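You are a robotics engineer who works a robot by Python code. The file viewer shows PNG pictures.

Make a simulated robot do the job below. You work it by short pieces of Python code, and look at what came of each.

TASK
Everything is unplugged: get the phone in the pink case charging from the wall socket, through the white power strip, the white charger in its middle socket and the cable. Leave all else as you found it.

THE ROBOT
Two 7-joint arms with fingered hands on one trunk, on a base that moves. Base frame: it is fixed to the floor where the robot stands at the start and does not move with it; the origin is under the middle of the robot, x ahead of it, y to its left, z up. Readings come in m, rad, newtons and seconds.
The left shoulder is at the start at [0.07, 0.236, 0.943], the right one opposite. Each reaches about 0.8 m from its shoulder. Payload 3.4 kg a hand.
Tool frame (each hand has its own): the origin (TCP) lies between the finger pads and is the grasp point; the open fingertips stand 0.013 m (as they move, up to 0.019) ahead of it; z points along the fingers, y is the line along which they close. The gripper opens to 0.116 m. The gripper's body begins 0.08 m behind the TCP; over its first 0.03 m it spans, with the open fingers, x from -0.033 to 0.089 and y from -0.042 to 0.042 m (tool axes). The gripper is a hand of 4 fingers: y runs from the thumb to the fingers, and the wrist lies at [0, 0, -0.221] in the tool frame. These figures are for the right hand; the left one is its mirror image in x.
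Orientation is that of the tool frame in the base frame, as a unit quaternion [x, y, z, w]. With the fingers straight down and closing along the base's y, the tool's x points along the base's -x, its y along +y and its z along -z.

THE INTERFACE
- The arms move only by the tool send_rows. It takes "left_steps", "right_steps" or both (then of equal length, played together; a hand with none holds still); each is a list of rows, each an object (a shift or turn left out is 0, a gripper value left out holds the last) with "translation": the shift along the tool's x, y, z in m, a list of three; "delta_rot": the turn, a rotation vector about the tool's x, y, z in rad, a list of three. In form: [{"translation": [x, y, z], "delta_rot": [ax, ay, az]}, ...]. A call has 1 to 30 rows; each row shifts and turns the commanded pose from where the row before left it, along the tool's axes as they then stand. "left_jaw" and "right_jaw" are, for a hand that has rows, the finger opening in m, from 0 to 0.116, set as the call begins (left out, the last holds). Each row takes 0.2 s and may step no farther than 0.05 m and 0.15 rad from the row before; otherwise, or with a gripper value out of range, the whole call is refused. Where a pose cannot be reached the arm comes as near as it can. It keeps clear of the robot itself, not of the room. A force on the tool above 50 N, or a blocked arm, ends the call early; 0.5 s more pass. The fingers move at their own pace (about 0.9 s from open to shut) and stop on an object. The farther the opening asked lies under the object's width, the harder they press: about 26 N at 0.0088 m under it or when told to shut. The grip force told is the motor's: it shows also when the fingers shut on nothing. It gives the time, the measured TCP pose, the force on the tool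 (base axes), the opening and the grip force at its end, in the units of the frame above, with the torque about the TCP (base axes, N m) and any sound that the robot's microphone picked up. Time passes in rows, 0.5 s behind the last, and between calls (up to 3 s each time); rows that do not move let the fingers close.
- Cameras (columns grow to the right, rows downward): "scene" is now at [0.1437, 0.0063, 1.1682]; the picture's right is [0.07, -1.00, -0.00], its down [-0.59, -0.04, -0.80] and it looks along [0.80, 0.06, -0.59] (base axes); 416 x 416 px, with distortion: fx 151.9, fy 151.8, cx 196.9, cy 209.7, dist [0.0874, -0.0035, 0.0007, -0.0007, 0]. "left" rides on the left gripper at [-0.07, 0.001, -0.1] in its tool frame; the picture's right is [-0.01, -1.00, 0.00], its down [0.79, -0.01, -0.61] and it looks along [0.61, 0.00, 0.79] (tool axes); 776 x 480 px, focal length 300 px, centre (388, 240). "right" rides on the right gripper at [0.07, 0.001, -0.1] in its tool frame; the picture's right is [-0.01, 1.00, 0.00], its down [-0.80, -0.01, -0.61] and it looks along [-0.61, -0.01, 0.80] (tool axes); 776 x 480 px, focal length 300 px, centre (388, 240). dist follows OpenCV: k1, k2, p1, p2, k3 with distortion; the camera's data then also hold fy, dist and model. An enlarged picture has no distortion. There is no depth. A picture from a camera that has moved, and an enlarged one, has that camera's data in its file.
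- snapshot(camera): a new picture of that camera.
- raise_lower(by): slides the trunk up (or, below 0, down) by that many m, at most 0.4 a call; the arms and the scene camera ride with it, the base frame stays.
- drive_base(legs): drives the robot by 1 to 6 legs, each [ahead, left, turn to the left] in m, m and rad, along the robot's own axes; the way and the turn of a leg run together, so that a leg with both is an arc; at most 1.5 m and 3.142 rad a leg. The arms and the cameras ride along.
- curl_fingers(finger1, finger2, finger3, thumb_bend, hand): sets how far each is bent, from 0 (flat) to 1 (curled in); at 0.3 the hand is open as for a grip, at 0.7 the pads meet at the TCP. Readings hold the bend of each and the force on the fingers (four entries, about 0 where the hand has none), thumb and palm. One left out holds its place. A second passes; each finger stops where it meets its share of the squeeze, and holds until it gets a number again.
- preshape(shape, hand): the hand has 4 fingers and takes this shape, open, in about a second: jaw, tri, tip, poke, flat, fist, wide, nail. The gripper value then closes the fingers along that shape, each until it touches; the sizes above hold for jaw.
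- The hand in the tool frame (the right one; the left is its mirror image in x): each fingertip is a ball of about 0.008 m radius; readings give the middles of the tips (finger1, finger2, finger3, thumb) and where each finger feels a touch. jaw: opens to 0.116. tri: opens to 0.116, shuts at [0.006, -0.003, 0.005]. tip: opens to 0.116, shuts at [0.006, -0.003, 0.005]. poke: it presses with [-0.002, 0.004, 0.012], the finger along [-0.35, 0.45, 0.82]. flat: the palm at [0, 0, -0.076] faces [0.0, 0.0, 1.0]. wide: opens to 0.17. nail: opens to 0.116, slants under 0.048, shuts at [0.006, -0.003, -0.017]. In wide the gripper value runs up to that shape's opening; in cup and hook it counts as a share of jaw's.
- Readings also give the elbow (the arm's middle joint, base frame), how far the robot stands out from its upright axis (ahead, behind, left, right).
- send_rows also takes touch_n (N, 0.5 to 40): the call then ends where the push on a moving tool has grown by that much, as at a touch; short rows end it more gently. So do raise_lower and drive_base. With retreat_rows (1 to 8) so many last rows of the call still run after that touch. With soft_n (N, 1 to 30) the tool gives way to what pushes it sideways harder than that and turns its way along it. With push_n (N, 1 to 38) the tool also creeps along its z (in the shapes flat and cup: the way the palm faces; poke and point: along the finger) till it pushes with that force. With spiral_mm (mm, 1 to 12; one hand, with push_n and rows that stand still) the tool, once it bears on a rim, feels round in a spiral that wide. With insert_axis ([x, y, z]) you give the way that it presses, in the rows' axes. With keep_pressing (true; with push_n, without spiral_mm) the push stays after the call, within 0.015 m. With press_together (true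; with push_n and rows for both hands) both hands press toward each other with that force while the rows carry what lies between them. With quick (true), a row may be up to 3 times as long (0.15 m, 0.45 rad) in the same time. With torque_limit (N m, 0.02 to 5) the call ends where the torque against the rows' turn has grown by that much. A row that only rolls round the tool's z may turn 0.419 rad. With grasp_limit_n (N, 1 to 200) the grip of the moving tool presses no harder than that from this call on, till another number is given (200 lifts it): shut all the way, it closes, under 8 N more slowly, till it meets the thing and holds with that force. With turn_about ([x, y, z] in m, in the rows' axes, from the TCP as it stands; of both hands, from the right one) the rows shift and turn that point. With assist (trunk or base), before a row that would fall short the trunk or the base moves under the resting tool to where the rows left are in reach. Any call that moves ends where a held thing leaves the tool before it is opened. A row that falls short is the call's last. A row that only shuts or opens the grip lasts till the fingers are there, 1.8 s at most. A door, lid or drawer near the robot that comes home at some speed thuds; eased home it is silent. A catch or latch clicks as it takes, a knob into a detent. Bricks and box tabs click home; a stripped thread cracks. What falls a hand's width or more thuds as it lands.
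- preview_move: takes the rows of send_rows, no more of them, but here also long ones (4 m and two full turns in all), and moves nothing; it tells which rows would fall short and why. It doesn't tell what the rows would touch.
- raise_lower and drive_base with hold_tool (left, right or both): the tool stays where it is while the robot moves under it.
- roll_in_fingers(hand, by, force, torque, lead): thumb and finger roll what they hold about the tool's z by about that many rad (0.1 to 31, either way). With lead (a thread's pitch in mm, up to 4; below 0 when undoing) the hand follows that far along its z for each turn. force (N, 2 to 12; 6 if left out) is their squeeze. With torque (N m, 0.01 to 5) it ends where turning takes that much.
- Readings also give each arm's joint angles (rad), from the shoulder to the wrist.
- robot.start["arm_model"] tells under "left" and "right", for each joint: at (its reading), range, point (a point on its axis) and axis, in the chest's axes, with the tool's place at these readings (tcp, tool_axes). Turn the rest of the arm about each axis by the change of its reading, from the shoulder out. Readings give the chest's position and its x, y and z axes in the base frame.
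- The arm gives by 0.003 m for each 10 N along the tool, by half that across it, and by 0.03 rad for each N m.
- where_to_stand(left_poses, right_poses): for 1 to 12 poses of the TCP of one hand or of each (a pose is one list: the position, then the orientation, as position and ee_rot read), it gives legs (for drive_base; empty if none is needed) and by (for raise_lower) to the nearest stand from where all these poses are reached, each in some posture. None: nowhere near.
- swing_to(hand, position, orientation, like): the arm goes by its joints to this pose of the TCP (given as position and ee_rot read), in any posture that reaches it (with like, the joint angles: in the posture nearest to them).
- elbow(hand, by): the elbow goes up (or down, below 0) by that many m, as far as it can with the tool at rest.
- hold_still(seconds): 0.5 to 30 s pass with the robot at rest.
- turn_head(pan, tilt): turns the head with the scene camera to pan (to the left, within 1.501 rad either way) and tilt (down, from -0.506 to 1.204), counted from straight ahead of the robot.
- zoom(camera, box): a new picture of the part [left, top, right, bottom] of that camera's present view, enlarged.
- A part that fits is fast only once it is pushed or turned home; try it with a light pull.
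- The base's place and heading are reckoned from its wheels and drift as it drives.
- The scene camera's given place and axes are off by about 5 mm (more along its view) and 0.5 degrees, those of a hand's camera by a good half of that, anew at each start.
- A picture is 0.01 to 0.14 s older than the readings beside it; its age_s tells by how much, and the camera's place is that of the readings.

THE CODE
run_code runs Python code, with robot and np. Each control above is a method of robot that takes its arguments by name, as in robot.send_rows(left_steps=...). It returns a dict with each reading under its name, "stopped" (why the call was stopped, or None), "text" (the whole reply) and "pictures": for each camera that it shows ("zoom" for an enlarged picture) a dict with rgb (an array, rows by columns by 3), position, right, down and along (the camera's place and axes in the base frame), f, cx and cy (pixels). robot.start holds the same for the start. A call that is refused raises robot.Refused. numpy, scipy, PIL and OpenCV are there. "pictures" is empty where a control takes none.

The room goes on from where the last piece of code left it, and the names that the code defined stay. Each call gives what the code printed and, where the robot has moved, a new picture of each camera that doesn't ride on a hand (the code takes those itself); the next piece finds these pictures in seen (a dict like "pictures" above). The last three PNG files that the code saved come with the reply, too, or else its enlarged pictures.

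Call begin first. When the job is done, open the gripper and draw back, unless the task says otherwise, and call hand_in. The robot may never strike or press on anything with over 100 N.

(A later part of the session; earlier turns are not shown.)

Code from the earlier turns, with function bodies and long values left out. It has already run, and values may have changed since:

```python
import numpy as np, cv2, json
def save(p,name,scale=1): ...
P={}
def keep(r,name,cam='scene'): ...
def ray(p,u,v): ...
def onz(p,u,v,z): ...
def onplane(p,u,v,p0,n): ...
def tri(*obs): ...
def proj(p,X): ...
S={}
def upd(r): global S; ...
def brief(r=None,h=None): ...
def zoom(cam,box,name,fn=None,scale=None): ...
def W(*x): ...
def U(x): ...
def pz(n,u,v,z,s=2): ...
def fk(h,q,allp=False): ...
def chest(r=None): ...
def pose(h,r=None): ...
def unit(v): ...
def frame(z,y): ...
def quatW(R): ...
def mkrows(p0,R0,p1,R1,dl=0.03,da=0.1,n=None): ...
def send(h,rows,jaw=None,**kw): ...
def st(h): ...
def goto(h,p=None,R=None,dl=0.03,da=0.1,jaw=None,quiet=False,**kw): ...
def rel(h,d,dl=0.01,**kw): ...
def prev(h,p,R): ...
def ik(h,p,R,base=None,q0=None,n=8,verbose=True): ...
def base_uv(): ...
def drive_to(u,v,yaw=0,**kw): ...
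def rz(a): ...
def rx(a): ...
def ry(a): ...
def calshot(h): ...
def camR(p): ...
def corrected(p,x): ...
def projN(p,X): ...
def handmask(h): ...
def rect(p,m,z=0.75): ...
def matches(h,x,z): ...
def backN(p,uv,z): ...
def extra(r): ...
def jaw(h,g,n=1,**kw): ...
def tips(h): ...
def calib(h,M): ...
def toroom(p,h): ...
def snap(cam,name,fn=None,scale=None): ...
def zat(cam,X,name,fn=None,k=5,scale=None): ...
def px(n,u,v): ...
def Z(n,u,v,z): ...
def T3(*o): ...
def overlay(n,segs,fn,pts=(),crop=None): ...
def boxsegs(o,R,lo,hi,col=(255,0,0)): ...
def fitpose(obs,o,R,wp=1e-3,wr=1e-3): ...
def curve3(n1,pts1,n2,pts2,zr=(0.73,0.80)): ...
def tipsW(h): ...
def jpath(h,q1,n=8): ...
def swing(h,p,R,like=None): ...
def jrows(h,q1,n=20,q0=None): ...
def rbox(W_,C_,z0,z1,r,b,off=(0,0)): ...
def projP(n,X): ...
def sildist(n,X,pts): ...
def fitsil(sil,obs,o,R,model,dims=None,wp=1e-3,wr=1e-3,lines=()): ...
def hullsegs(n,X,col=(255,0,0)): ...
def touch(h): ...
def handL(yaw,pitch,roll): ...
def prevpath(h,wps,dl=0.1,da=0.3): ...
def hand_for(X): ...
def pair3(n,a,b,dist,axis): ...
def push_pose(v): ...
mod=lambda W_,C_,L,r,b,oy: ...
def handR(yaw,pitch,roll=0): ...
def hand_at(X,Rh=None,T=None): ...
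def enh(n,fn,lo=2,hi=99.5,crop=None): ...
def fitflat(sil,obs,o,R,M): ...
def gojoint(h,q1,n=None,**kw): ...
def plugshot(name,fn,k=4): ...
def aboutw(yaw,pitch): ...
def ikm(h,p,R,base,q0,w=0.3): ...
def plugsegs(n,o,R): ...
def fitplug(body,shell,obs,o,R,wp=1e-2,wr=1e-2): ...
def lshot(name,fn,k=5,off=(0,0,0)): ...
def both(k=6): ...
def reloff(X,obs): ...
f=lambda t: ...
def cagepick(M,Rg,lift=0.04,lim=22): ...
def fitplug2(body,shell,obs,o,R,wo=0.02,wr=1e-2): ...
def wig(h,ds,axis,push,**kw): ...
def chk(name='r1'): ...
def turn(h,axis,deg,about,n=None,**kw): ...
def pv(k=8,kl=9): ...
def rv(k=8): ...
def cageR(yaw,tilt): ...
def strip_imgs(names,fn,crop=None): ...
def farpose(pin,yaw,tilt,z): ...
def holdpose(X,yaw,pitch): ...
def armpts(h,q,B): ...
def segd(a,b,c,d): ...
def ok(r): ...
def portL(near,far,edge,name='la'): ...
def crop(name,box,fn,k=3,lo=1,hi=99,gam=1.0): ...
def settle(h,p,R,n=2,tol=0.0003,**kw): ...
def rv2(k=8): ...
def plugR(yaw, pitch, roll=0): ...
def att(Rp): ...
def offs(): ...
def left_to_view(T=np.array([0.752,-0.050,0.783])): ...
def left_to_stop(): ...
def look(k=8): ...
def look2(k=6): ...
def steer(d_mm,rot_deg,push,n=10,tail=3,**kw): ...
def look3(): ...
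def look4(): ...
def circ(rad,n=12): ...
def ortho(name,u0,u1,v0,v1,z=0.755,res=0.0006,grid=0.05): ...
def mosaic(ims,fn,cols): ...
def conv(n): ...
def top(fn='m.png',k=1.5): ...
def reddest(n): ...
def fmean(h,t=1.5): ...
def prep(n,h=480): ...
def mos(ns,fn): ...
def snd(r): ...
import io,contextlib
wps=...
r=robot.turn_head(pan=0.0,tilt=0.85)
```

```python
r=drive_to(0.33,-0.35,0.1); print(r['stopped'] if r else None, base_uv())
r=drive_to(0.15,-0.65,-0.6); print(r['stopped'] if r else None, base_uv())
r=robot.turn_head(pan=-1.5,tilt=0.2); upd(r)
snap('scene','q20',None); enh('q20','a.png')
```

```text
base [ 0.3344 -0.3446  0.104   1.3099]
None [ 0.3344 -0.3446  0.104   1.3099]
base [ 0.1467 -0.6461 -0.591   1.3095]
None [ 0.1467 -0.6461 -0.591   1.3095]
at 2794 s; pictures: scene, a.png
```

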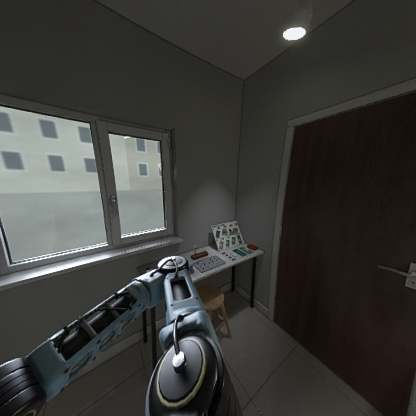

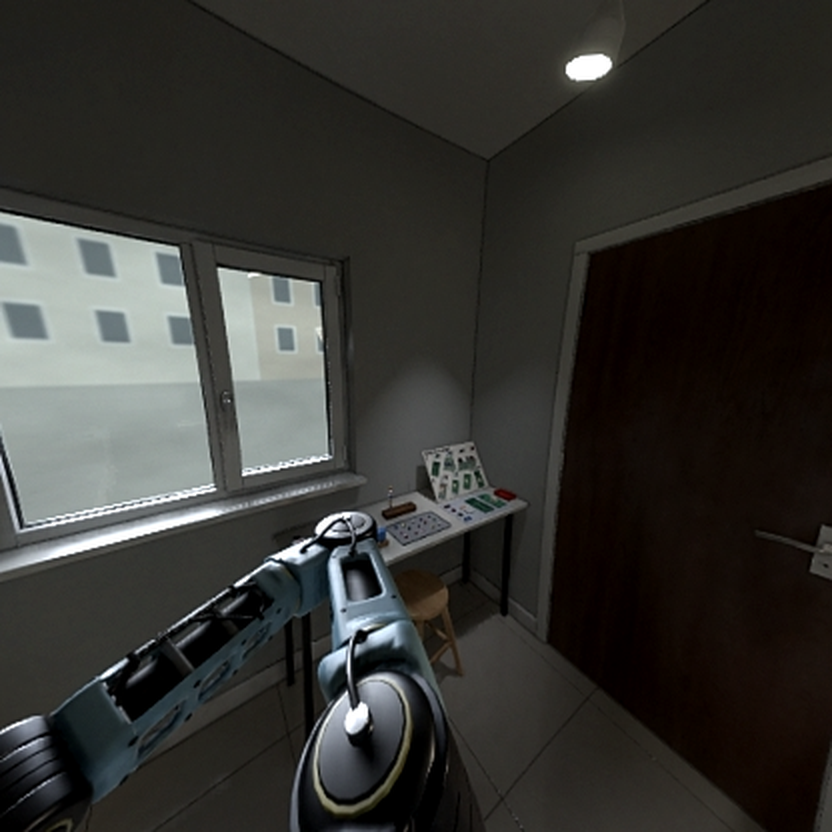

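```python
print(Z('q20',545,640,0),Z('q20',800,832,0))
r=drive_to(0.15,-0.75,-1.75); print(r['stopped'] if r else None, base_uv())
r=robot.turn_head(pan=-1.5,tilt=0.1); upd(r)
snap('scene','q21',None); enh('q21','a.png')
r=robot.turn_head(pan=0.75,tilt=0.55); upd(r)
zat('scene',np.array([0.92,-1.75,0.85]),'q22',None,k=6); enh('q22','b.png')
```

```text
[-1.3556 -1.6605  0.    ] [-1.48   -0.8778  0.    ]
base [ 0.1494 -0.7496 -1.731   1.309 ]
None [ 0.1494 -0.7496 -1.731   1.309 ]
at 2801 s; pictures: scene, a.png, b.png
```

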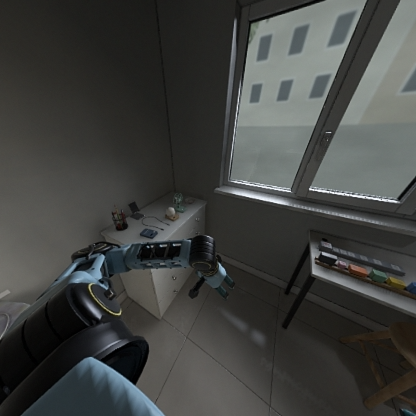

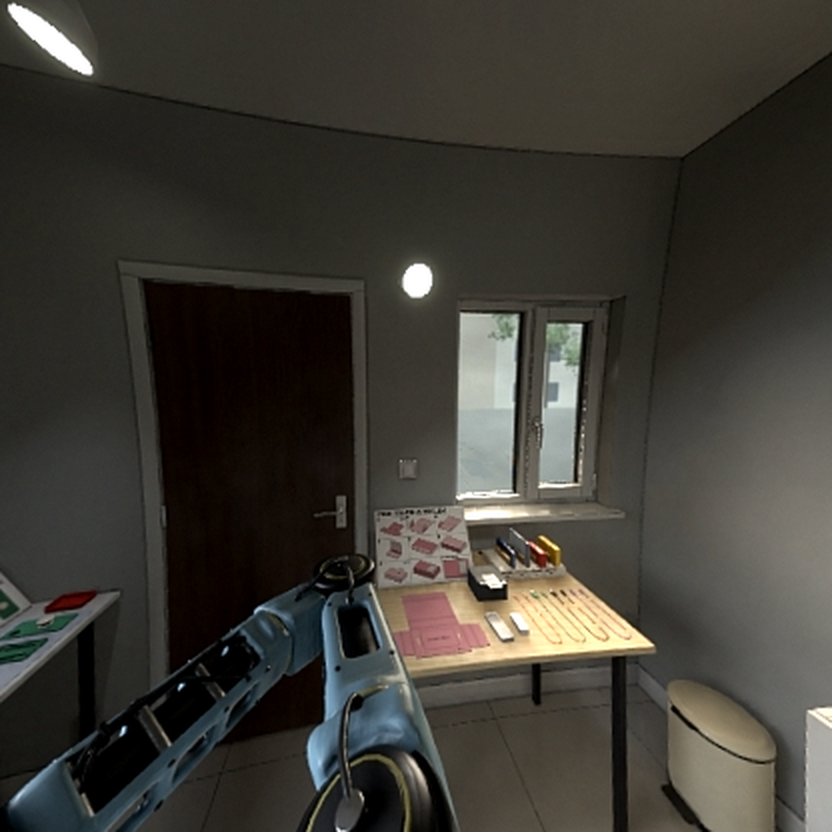

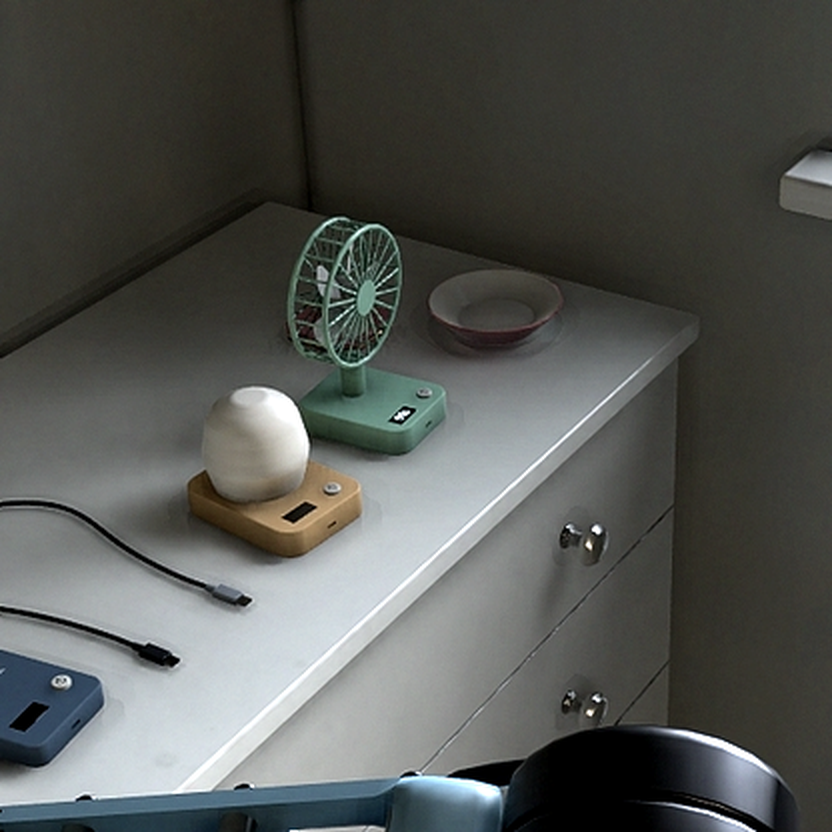

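```python
r=robot.turn_head(pan=0.0,tilt=0.85); upd(r)
r=drive_to(0.15,-0.65,-0.6); print(r['stopped'] if r else None)
r=drive_to(0.25,-0.35,0.0); print(r['stopped'] if r else None)
r=drive_to(0.33,-0.05,0.0); print(r['stopped'] if r else None)
snap('scene','q23','a.png',scale=2)
st('left'); st('right')
```

```text
base [ 0.1522 -0.6486 -0.598   1.3106]
None
base [ 0.2495 -0.3442 -0.012   1.3096]
None
base [ 0.3345 -0.0487  0.008   1.3103]
None
left p [0.7326 0.1907 1.0396] z [ 0.346 -0.001 -0.938] y [-0.005 -1.    -0.001] F [ 0.6 -0.3 -0.1] T [-0.03  0.01 -0.03] gap 0.0805 gf 0.1 ff [0.0, 0.1, 0.0, 0.1, 0.1, 0.0] j [0.337, 1.087, -0.522, 2.417, 0.864, -1.613, -0.623]
right p [ 0.732  -0.2565  1.0987] z [ 0.41   0.09  -0.908] y [-0.22   0.975 -0.003] F [-0.4  1.  -0.4] T [ 0.02  0.01 -0.02] gap 0.1161 gf 0.1 ff [0.0, 0.0, 0.0, 0.0, 0.0, 0.1] j [1.23, 1.342, -1.262, 2.508, 1.154, -1.363, -0.607]
at 2813 s; pictures: scene, a.png
```

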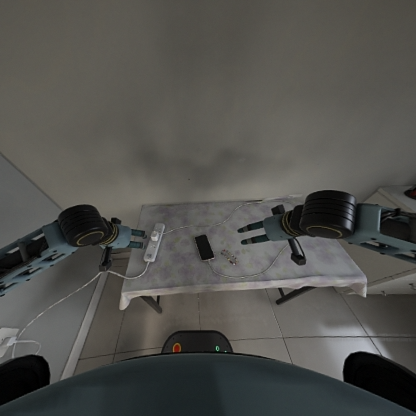

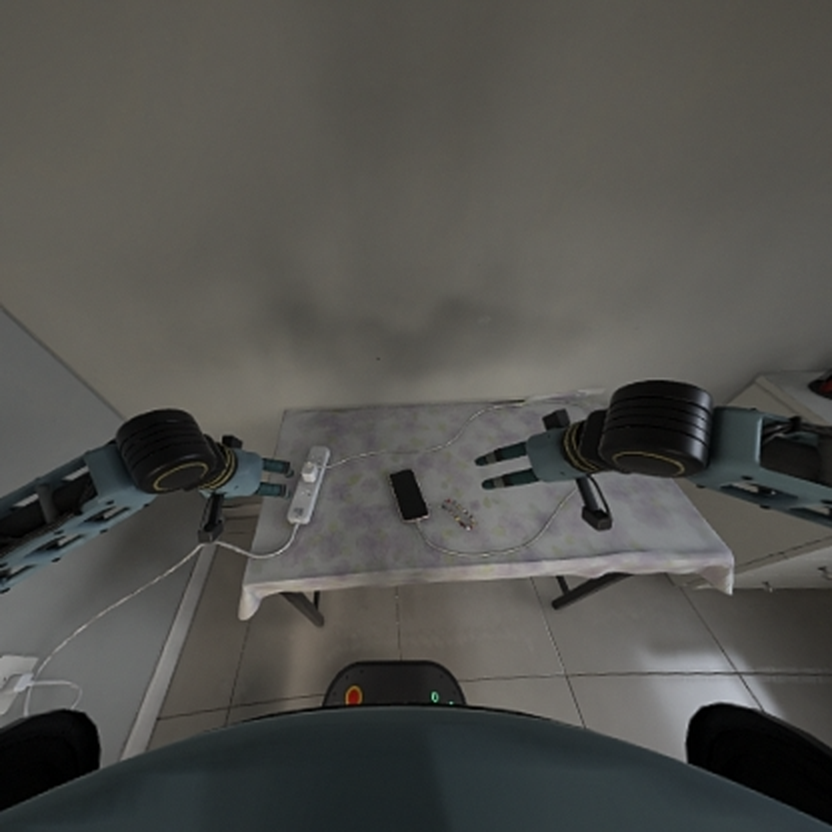

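```python
r=drive_to(0.44,-0.04,0.0); print(r['stopped'] if r else None)
print(Z('q23',297,517,0.783),Z('q23',311,468,0.82))
p,R=np.array([0.86,0.17,0.92]),handL(-7,80,180)
prevpath('left',[(p,R)])
r=goto('left',p,R,dl=0.015,da=0.08,jaw=0.09)
snap('left','q24L','a.png')
zat('left',np.array([0.92,0.17,0.825]),'q24','b.png',k=4); enh('q24','b.png')
zat('scene',np.array([0.88,0.17,0.80]),'q24s','c.png',k=6)
```

```text
base [ 0.4419 -0.0384  0.003   1.309 ]
None
[0.7875 0.1952 0.783 ] [0.9045 0.1764 0.82  ]
2 every row is in reach
left p [0.8568 0.1703 0.9218] z [ 0.178 -0.019 -0.984] y [-0.118 -0.993 -0.002] F [-0.8 -0.7  0. ] T [-0.01 -0.01  0.  ] gap 0.0903 gf 0.0 ff [0.1, 0.1, 0.1, 0.0, 0.0, 0.0] j [0.374, 0.846, -0.771, 2.037, 0.737, -1.51, -0.846]
   err [-0.0032  0.0003  0.0018] [ 0.001 -0.006  0.004]
at 2817 s; pictures: scene, a.png, b.png, c.png
```

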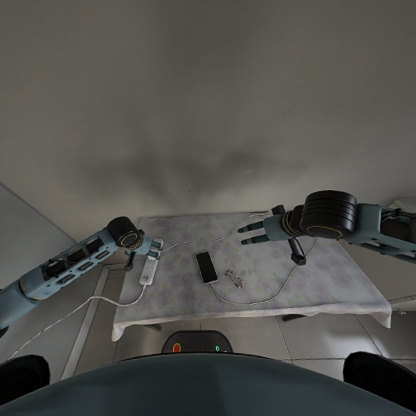

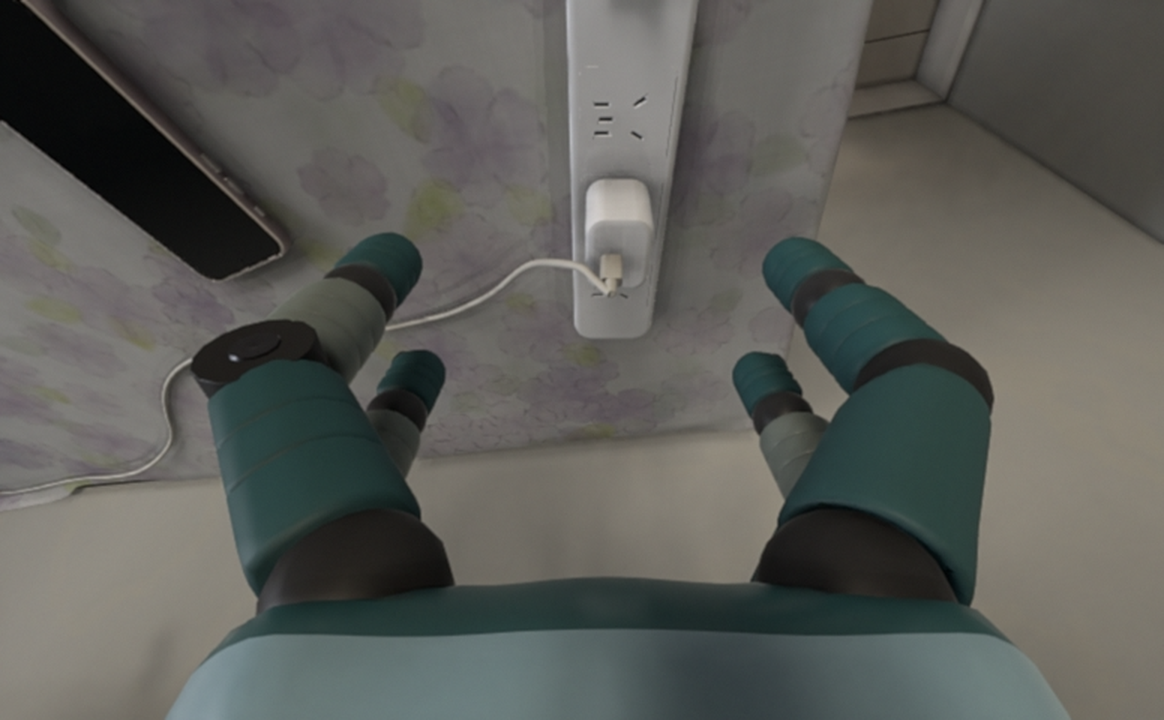

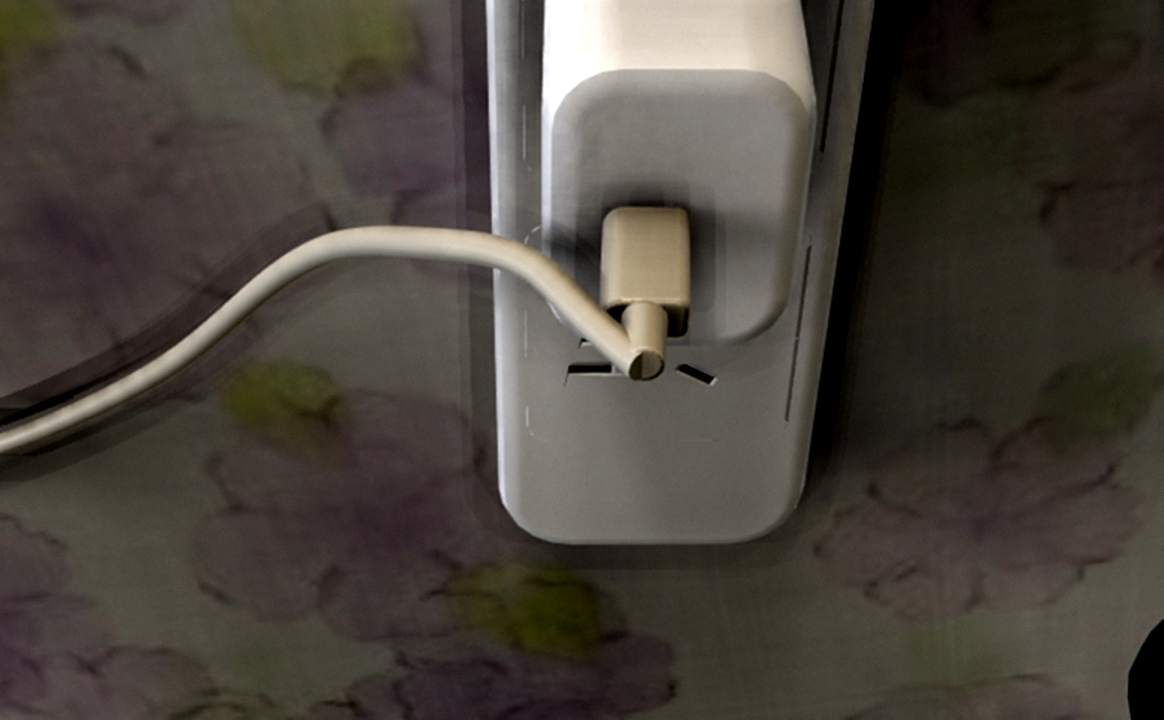

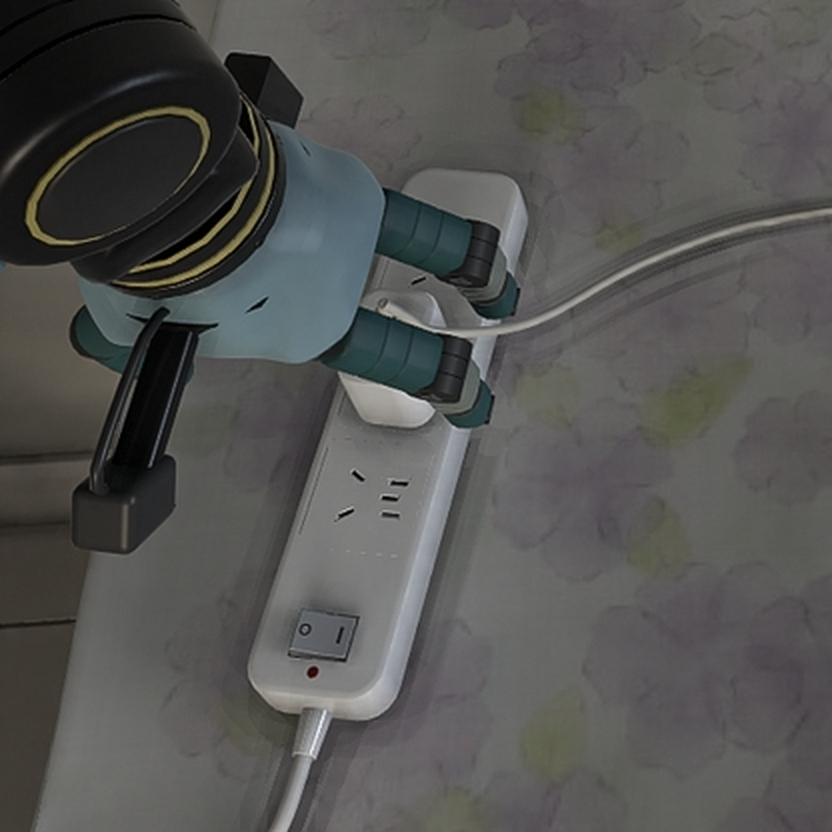

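```python
Xs=Z('q24',646,366,0.846); print(Xs, Z('q24',646,208,0.821))
e1=Z('q24L',570,5,0.781); e2=Z('q24L',574,320,0.781); e3=Z('q24L',696,5,0.781); e4=Z('q24L',653,320,0.781)
d=(e2+e4-e1-e3); ys=np.degrees(np.arctan2(d[1],d[0])); print('strip yaw',ys)
R=handL(ys-90,88,180)
p=np.array([Xs[0],Xs[1],0.895])-R@np.array([0.019,0,0.005])
prevpath('left',[(p,R),(p-np.array([0,0,0.065]),R)])
r=goto('left',p,R,dl=0.015,da=0.08,jaw=0.035)
snap('left','q25L','a.png')
zat('left',Xs-np.array([0,0,0.012]),'q25','b.png',k=4); enh('q25','b.png')
```

```text
[0.904  0.1782 0.846 ] [0.9001 0.1796 0.821 ]
strip yaw -5.819224645706039
7 every row is in reach
left p [0.907  0.1973 0.8983] z [-0.008 -0.036 -0.999] y [-0.994  0.107  0.005] F [-0.6 -0.3  0.1] T [0.01 0.02 0.  ] gap 0.0338 gf 0.1 ff [0.0, 0.1, 0.0, 0.0, 0.1, 0.0] j [0.719, 0.789, -1.016, 1.611, 1.037, -1.468, -2.576]
   err [ 0.0011  0.     -0.001 ] [-0.001  0.005 -0.006]
at 2821 s; pictures: scene, a.png, b.png
```

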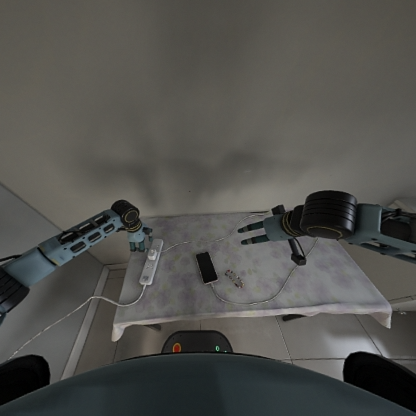

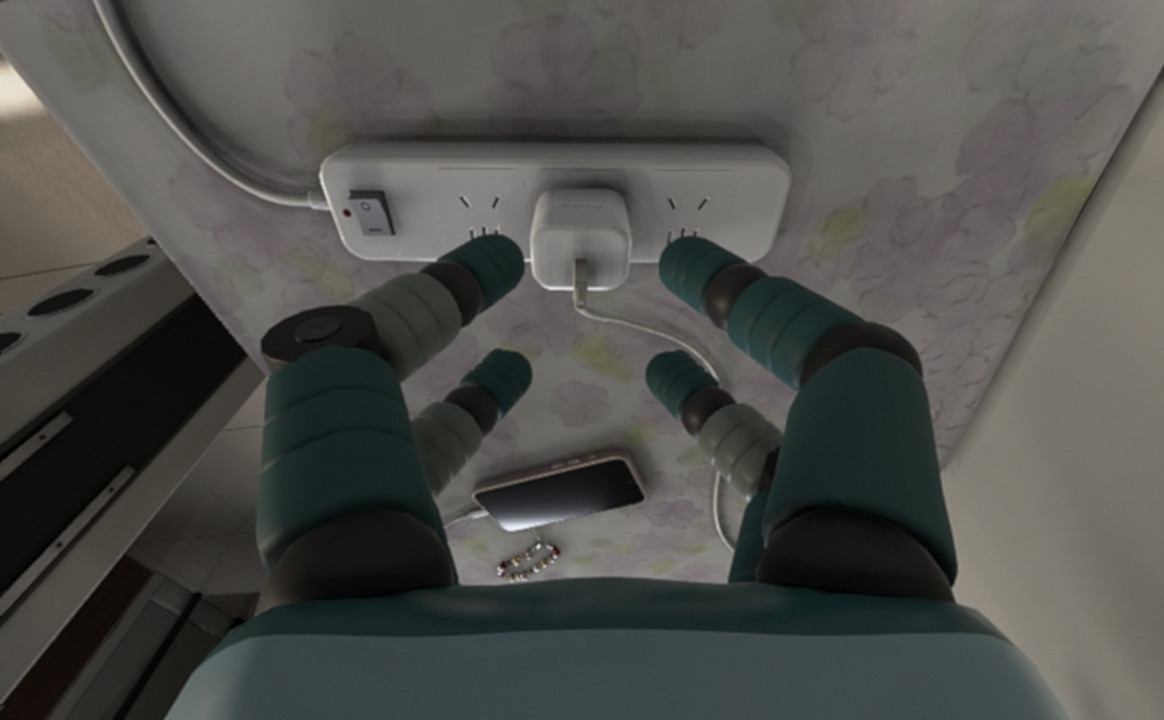

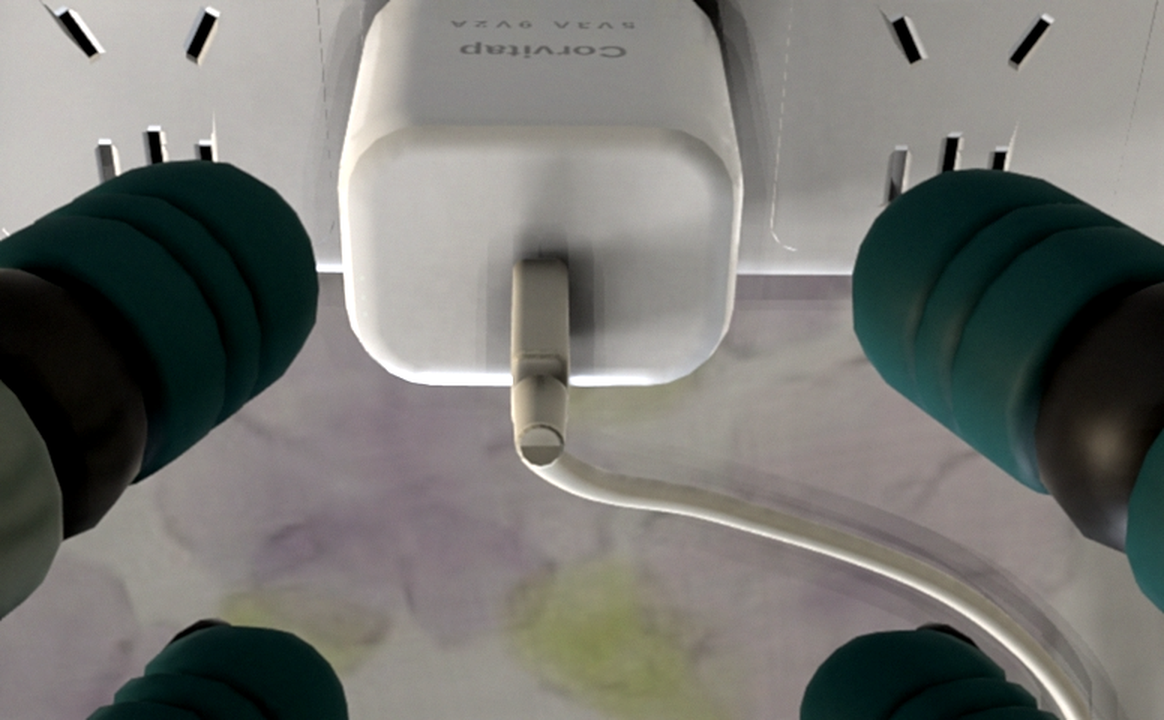

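```python
Xt,e=T3(('q24',646,366),('q25',540,446)); print(Xt,e)
# base of plug
for z in (0.817,0.819,0.821,0.823):
    print(z,Z('q24',646,208,z),Z('q25',540,259,z))
print(Z('q24',646,302,0.838),Z('q25',540,356,0.838))
```

```text
[0.9001 0.1784 0.8504] [0.0002, 0.0002]
0.817 [0.9029 0.1797 0.817 ] [0.9001 0.1812 0.817 ]
0.819 [0.9015 0.1796 0.819 ] [0.9002 0.1822 0.819 ]
0.821 [0.9001 0.1796 0.821 ] [0.9003 0.1832 0.821 ]
0.823 [0.8987 0.1796 0.823 ] [0.9004 0.1842 0.823 ]
[0.9011 0.1788 0.838 ] [0.9002 0.1813 0.838 ]
at 2821 s; pictures: none, as the robot has not moved
```

```python
R=handL(ys-90,88,180)
toff=R@np.array([0.019,0,0.005])
r=goto('left',np.array([0.900,0.1784,0.866])-toff,R,dl=0.008,jaw=0.024,touch_n=3)
r=goto('left',np.array([0.900,0.1784,0.8365])-toff,R,dl=0.004,touch_n=2.5)
print(pose('left')[0]+pose('left')[1]@np.array([0.019,0,0.005]))
zat('left',np.array([0.900,0.1784,0.835]),'q26','b.png',k=3); enh('q26','b.png')
zat('scene',np.array([0.90,0.178,0.83]),'q26s','c.png',k=6); enh('q26s','c.png')
```

```text
left p [0.9019 0.1983 0.8713] z [ 0.    -0.033 -0.999] y [-0.995  0.099 -0.003] F [-0.4 -0.6 -0.4] T [-0.02 -0.02  0.05] gap 0.0251 gf 0.1 ff [0.1, 0.0, 0.0, 0.0, 0.1, 0.0] j [0.677, 0.778, -1.035, 1.576, 1.0, -1.398, -2.578]
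   err [-0.      0.0008  0.001 ] [ 0.002 -0.004  0.003]
left p [0.9018 0.1973 0.8408] z [ 0.    -0.033 -0.999] y [-0.995  0.099 -0.003] F [-0.5  0.7  0. ] T [-0.02  0.01 -0.01] gap 0.0251 gf 0.0 ff [0.0, 0.0, 0.0, 0.0, 0.0, 0.1] j [0.653, 0.735, -1.059, 1.491, 0.97, -1.333, -2.602]
   err [-0.0001 -0.0002 -0.    ] [ 0.002 -0.004  0.003]
[0.8999 0.1783 0.8364]
at 2825 s; pictures: scene, b.png, c.png
```

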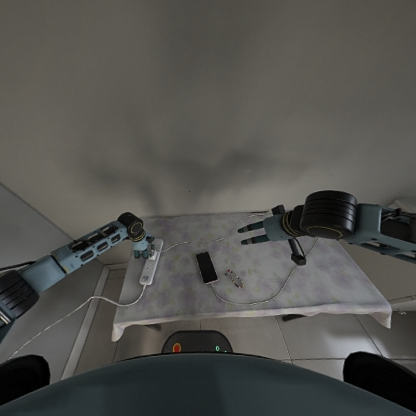

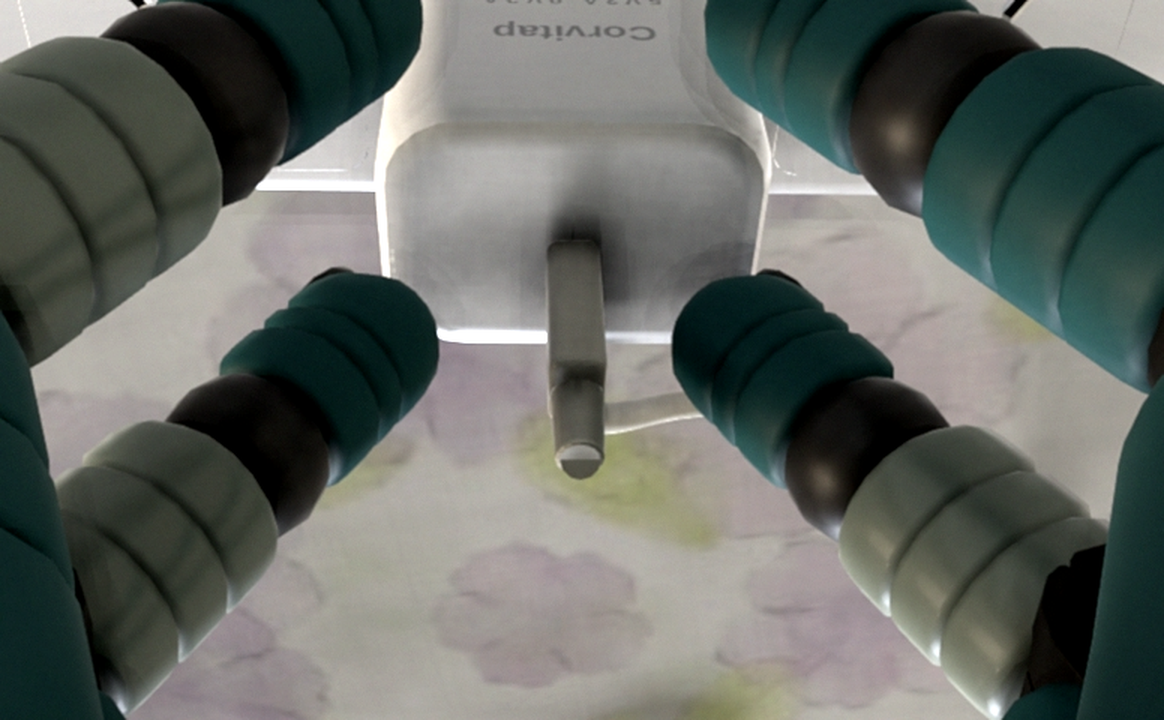

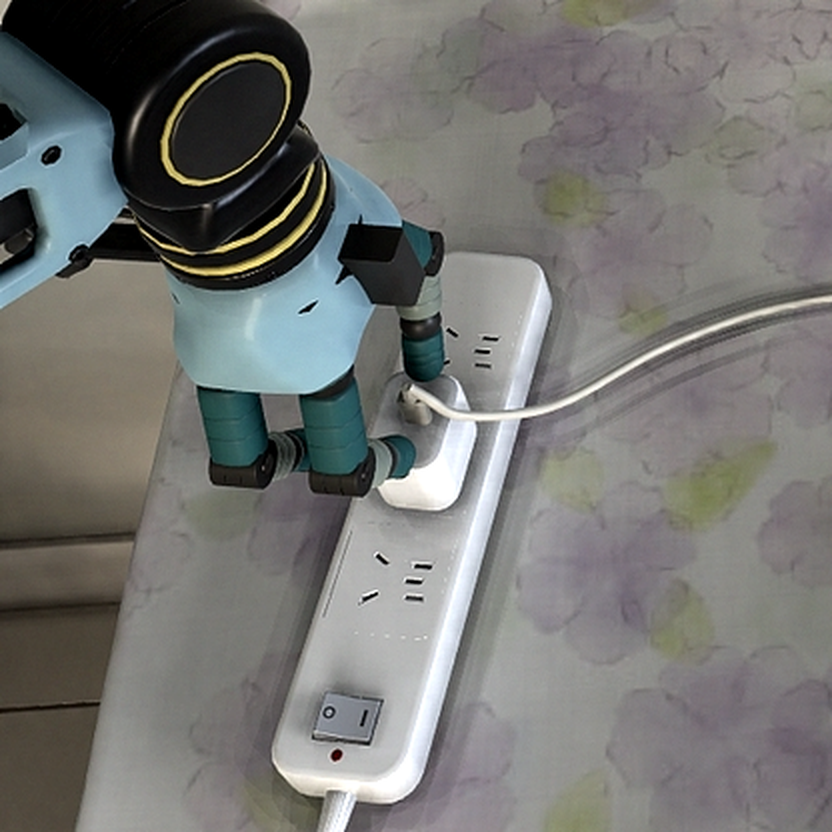

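```python
r=rel('left',np.array([0.0020,-0.0002,0]),dl=0.002)
zat('left',np.array([0.900,0.1784,0.835]),'q26','a.png',k=3); enh('q26','a.png')
r=jaw('left',0.0,8,grasp_limit_n=24); st('left'); print(snd(r), fmean('left'))
zat('left',np.array([0.900,0.1784,0.835]),'q27','b.png',k=3); enh('q27','b.png')
```

```text
left p [0.9035 0.1978 0.8397] z [ 0.    -0.033 -0.999] y [-0.995  0.099 -0.003] F [ 0.7 -0.1 -0.9] T [-0.05  0.02 -0.04] gap 0.0251 gf 0.1 ff [0.0, 0.0, 0.0, 0.0, 0.0, 0.1] j [0.658, 0.728, -1.058, 1.477, 0.972, -1.332, -2.611]
left p [0.9042 0.1975 0.8394] z [-0.001 -0.034 -0.999] y [-0.995  0.099 -0.002] F [-1.1 -0.3 -1.4] T [ 0.02 -0.05  0.  ] gap 0.0 gf 23.8 ff [0.1, 21.3, 21.0, 0.0, 0.1, 0.1] j [0.658, 0.726, -1.059, 1.473, 0.97, -1.33, -2.611]
[] (array([ 0.47, -0.32, -1.4 ]), array([ 0.053, -0.01 , -0.02 ]))
at 2830 s; pictures: scene, a.png, b.png
```

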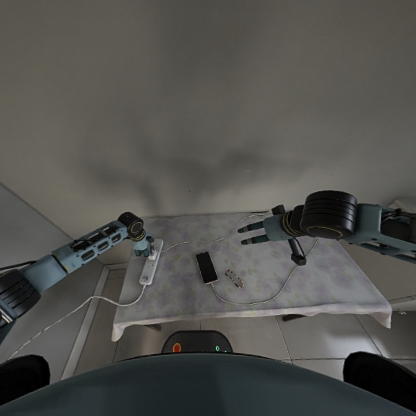

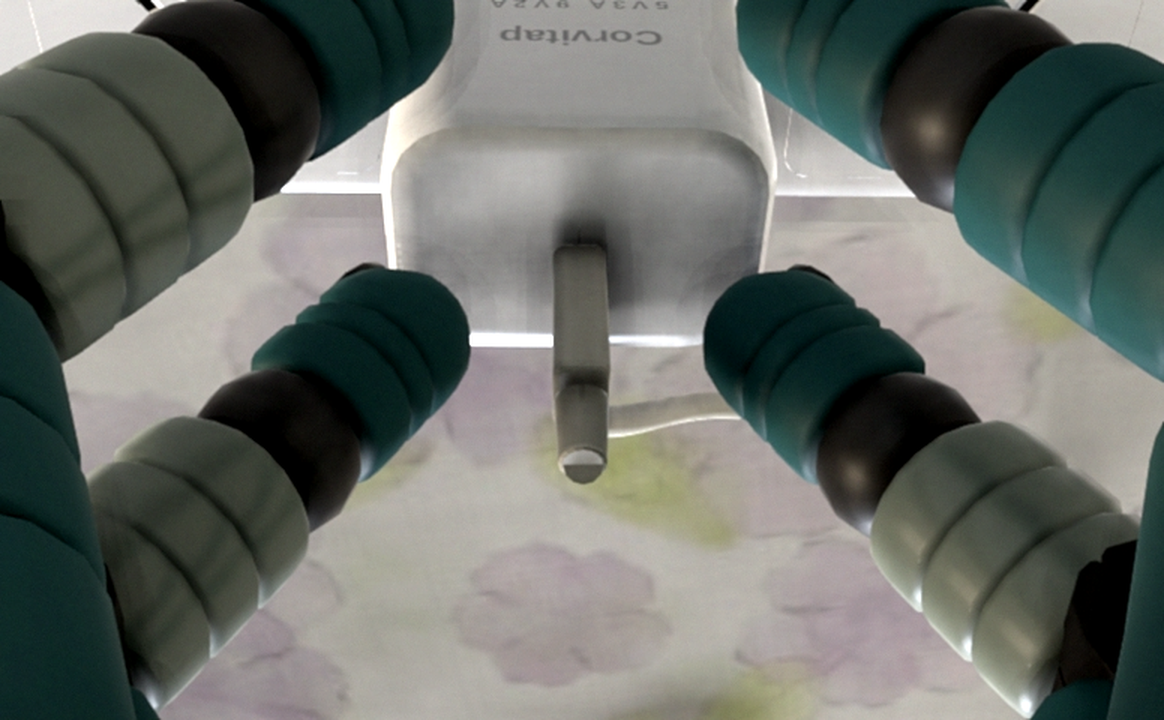

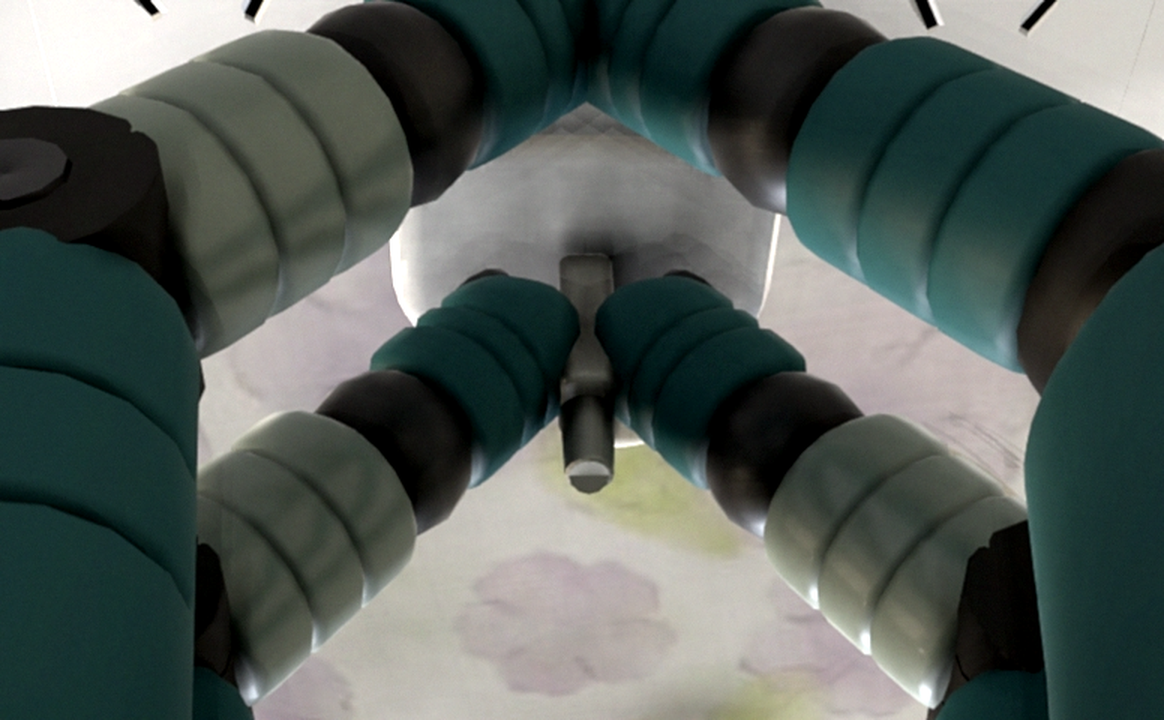

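```python
pg=pose('left')[0].copy()
def qrel(h,d,dl,**kw):
    with contextlib.redirect_stdout(io.StringIO()):
        r=rel(h,np.array(d,float),dl=dl,**kw)
    return r
for i in range(12):
    r=qrel('left',[0,0,-0.0008],0.0008); s_=snd(r)
    F,T=fmean('left'); p=pose('left')[0]
    print(i,np.round((p-pg)*1000,2),np.round(F,1),r['stopped'],s_)
    if F[2]>19 or r['stopped']: break
zat('left',np.array([0.900,0.1784,0.835]),'q28','b.png',k=3); enh('q28','b.png')
snap('scene','q28s','a.png',scale=2)
```

```text
0 [-0.1  -0.02  0.  ] [-1.1  0.5 -2. ] None []
1 [-0.08 -0.12 -0.4 ] [-0.2  1.   0.2] None []
2 [-0.16 -0.23 -0.5 ] [ 0.6 -0.2  1.7] None []
3 [-0.63  0.08 -1.4 ] [0.5 0.7 3.2] None []
4 [-0.61 -0.02 -1.4 ] [0.4 1.1 3.9] None []
5 [-0.59 -0.11 -1.6 ] [0.1 1.4 6.4] None []
6 [-0.36 -0.78 -1.5 ] [0.2 0.  8.3] None []
7 [-0.24 -0.86 -1.5 ] [-0.6  1.4  8.2] None []
8 [-0.12 -0.94 -1.7 ] [-1.   1.  10.2] None []
9 [ 0.53 -0.61 -2.8 ] [ 0.2  1.2 13.9] None []
10 [ 0.53 -0.61 -2.8 ] [ 0.7  2.6 13.8] None []
11 [ 0.67 -0.28 -3.  ] [ 1.1  2.2 14.9] None []
at 2853 s; pictures: scene, b.png, a.png
```

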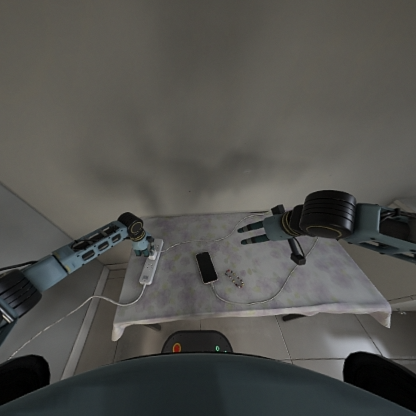

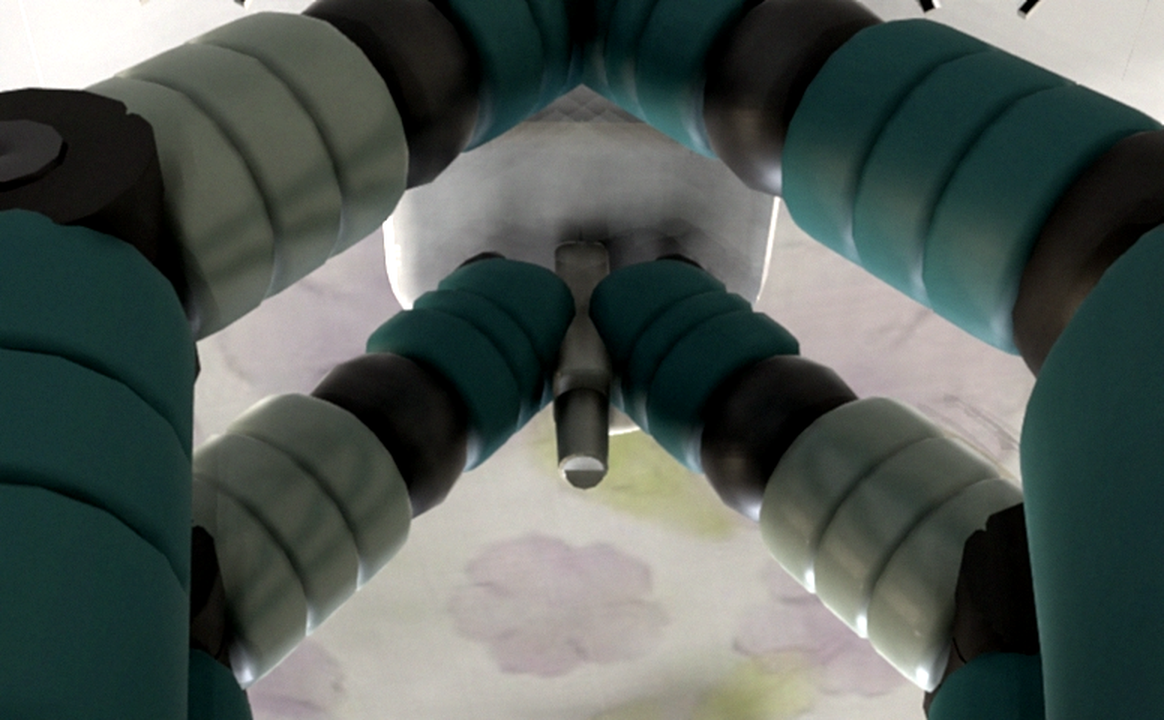

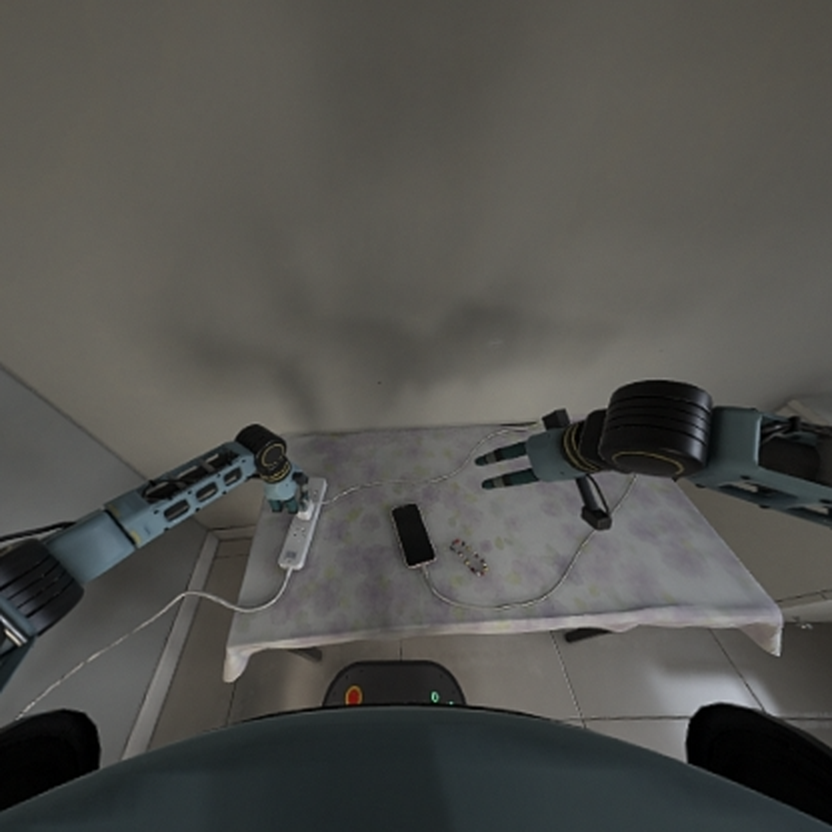

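```python
for i in range(16):
    r=qrel('left',[0,0,-0.0012],0.0006); s_=snd(r)
    F,T=fmean('left'); p=pose('left')[0]
    print(i,np.round((p-pg)*1000,2),np.round(F,1),r['stopped'],s_,S['left_finger forces'])
    if F[2]>35 or r['stopped'] or np.hypot(F[0],F[1])>8: break
zat('left',np.array([0.900,0.1784,0.835]),'q29','b.png',k=3); enh('q29','b.png')
zat('scene',np.array([0.88,0.05,0.78]),'q29s','a.png',k=2.5)
```

```text
0 [-1.08  0.3  -3.  ] [ 0.9  3.2 16.7] None [] [0.1, 27.2, 27.2, 0.1, 0.1, 0.1]
1 [-0.79 -0.15 -3.5 ] [-1.2  2.2 18.4] None [] [0.0, 28.7, 27.4, 0.1, 0.1, 0.0]
2 [ 0.09 -1.51 -4.  ] [-0.5  3.1 20. ] None [] [0.0, 29.1, 28.1, 0.0, 0.1, 0.0]
3 [1.59 0.72 0.5 ] [-1.6  0.5  7.3] stopped in row 2 (left hand): the force on the tool passed its limit at 69 N (the readings are from after the stop); the commanded pose is now the measured one [] [0.0, 6.8, 3.7, 0.0, 0.0, 0.1]
at 2862 s; hardest force stop 69 N; pictures: scene, b.png, a.png
```

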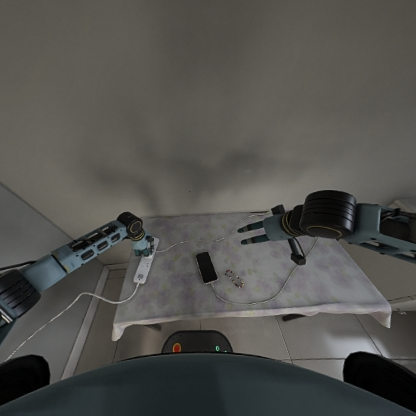

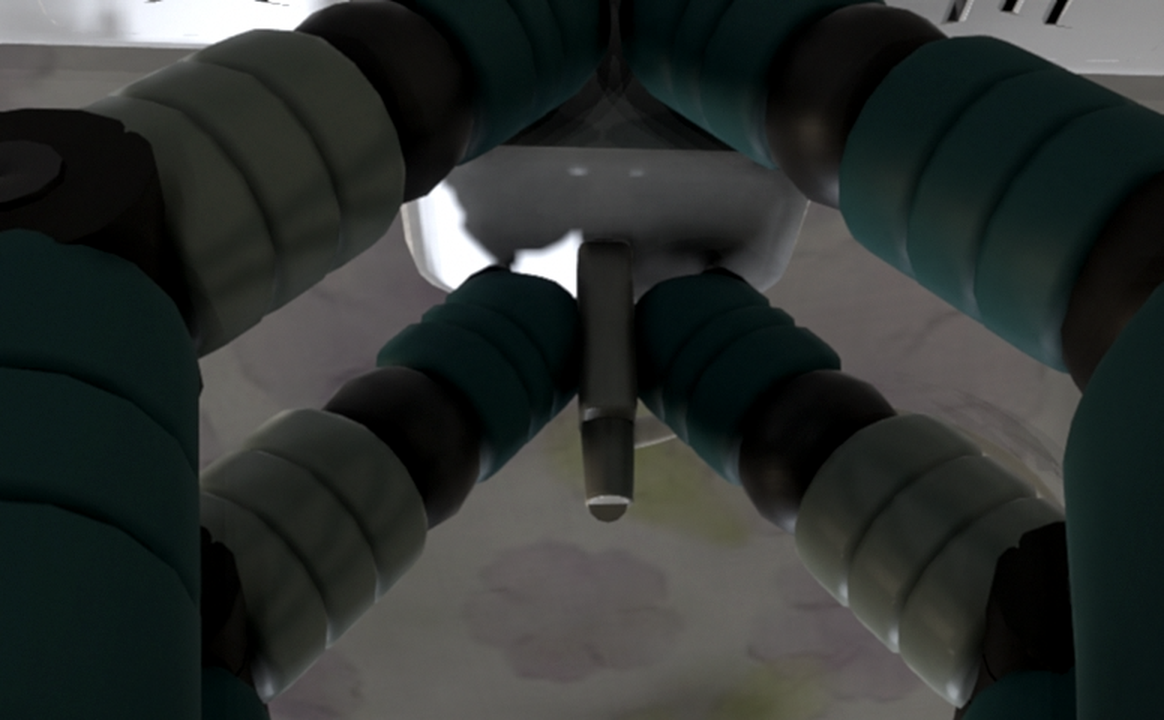

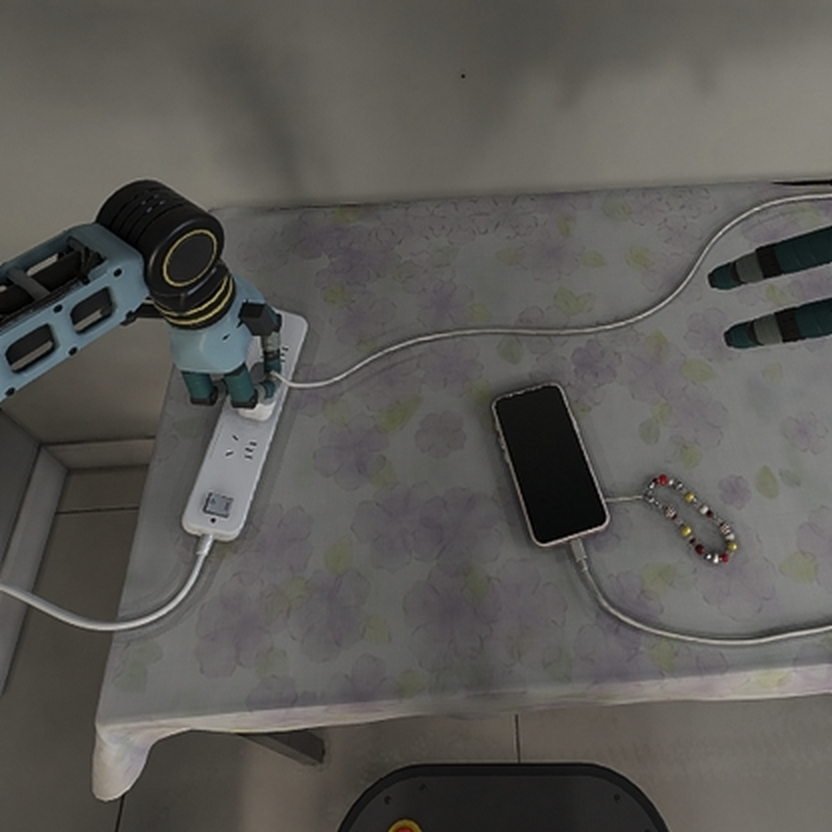

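```python
st('left'); print(fmean('left'), S['left_fingertips'])
snap('left','q30L','a.png')
zat('scene',np.array([0.88,0.19,0.79]),'q30s',None,k=6); enh('q30s','b.png')
snap('right','q30R','c.png')
```

```text
left p [0.9059 0.1982 0.8399] z [ 0.001 -0.049 -0.999] y [-0.995  0.099 -0.006] F [-1.6  0.5  7.3] T [-0.15  0.04 -0.02] gap 0.0012 gf 0.0 ff [0.0, 6.8, 3.7, 0.0, 0.0, 0.1] j [0.656, 0.726, -1.052, 1.459, 0.984, -1.318, -2.628]
(array([-1.78,  0.26,  6.7 ]), array([-0.122, -0.003, -0.03 ])) [[-0.0185, 0.008, 0.0053], [0.0199, 0.0088, 0.0049], [0.0189, -0.0092, 0.0049], [-0.0193, -0.008, 0.0042]]
at 2864 s; pictures: scene, a.png, b.png, c.png
```

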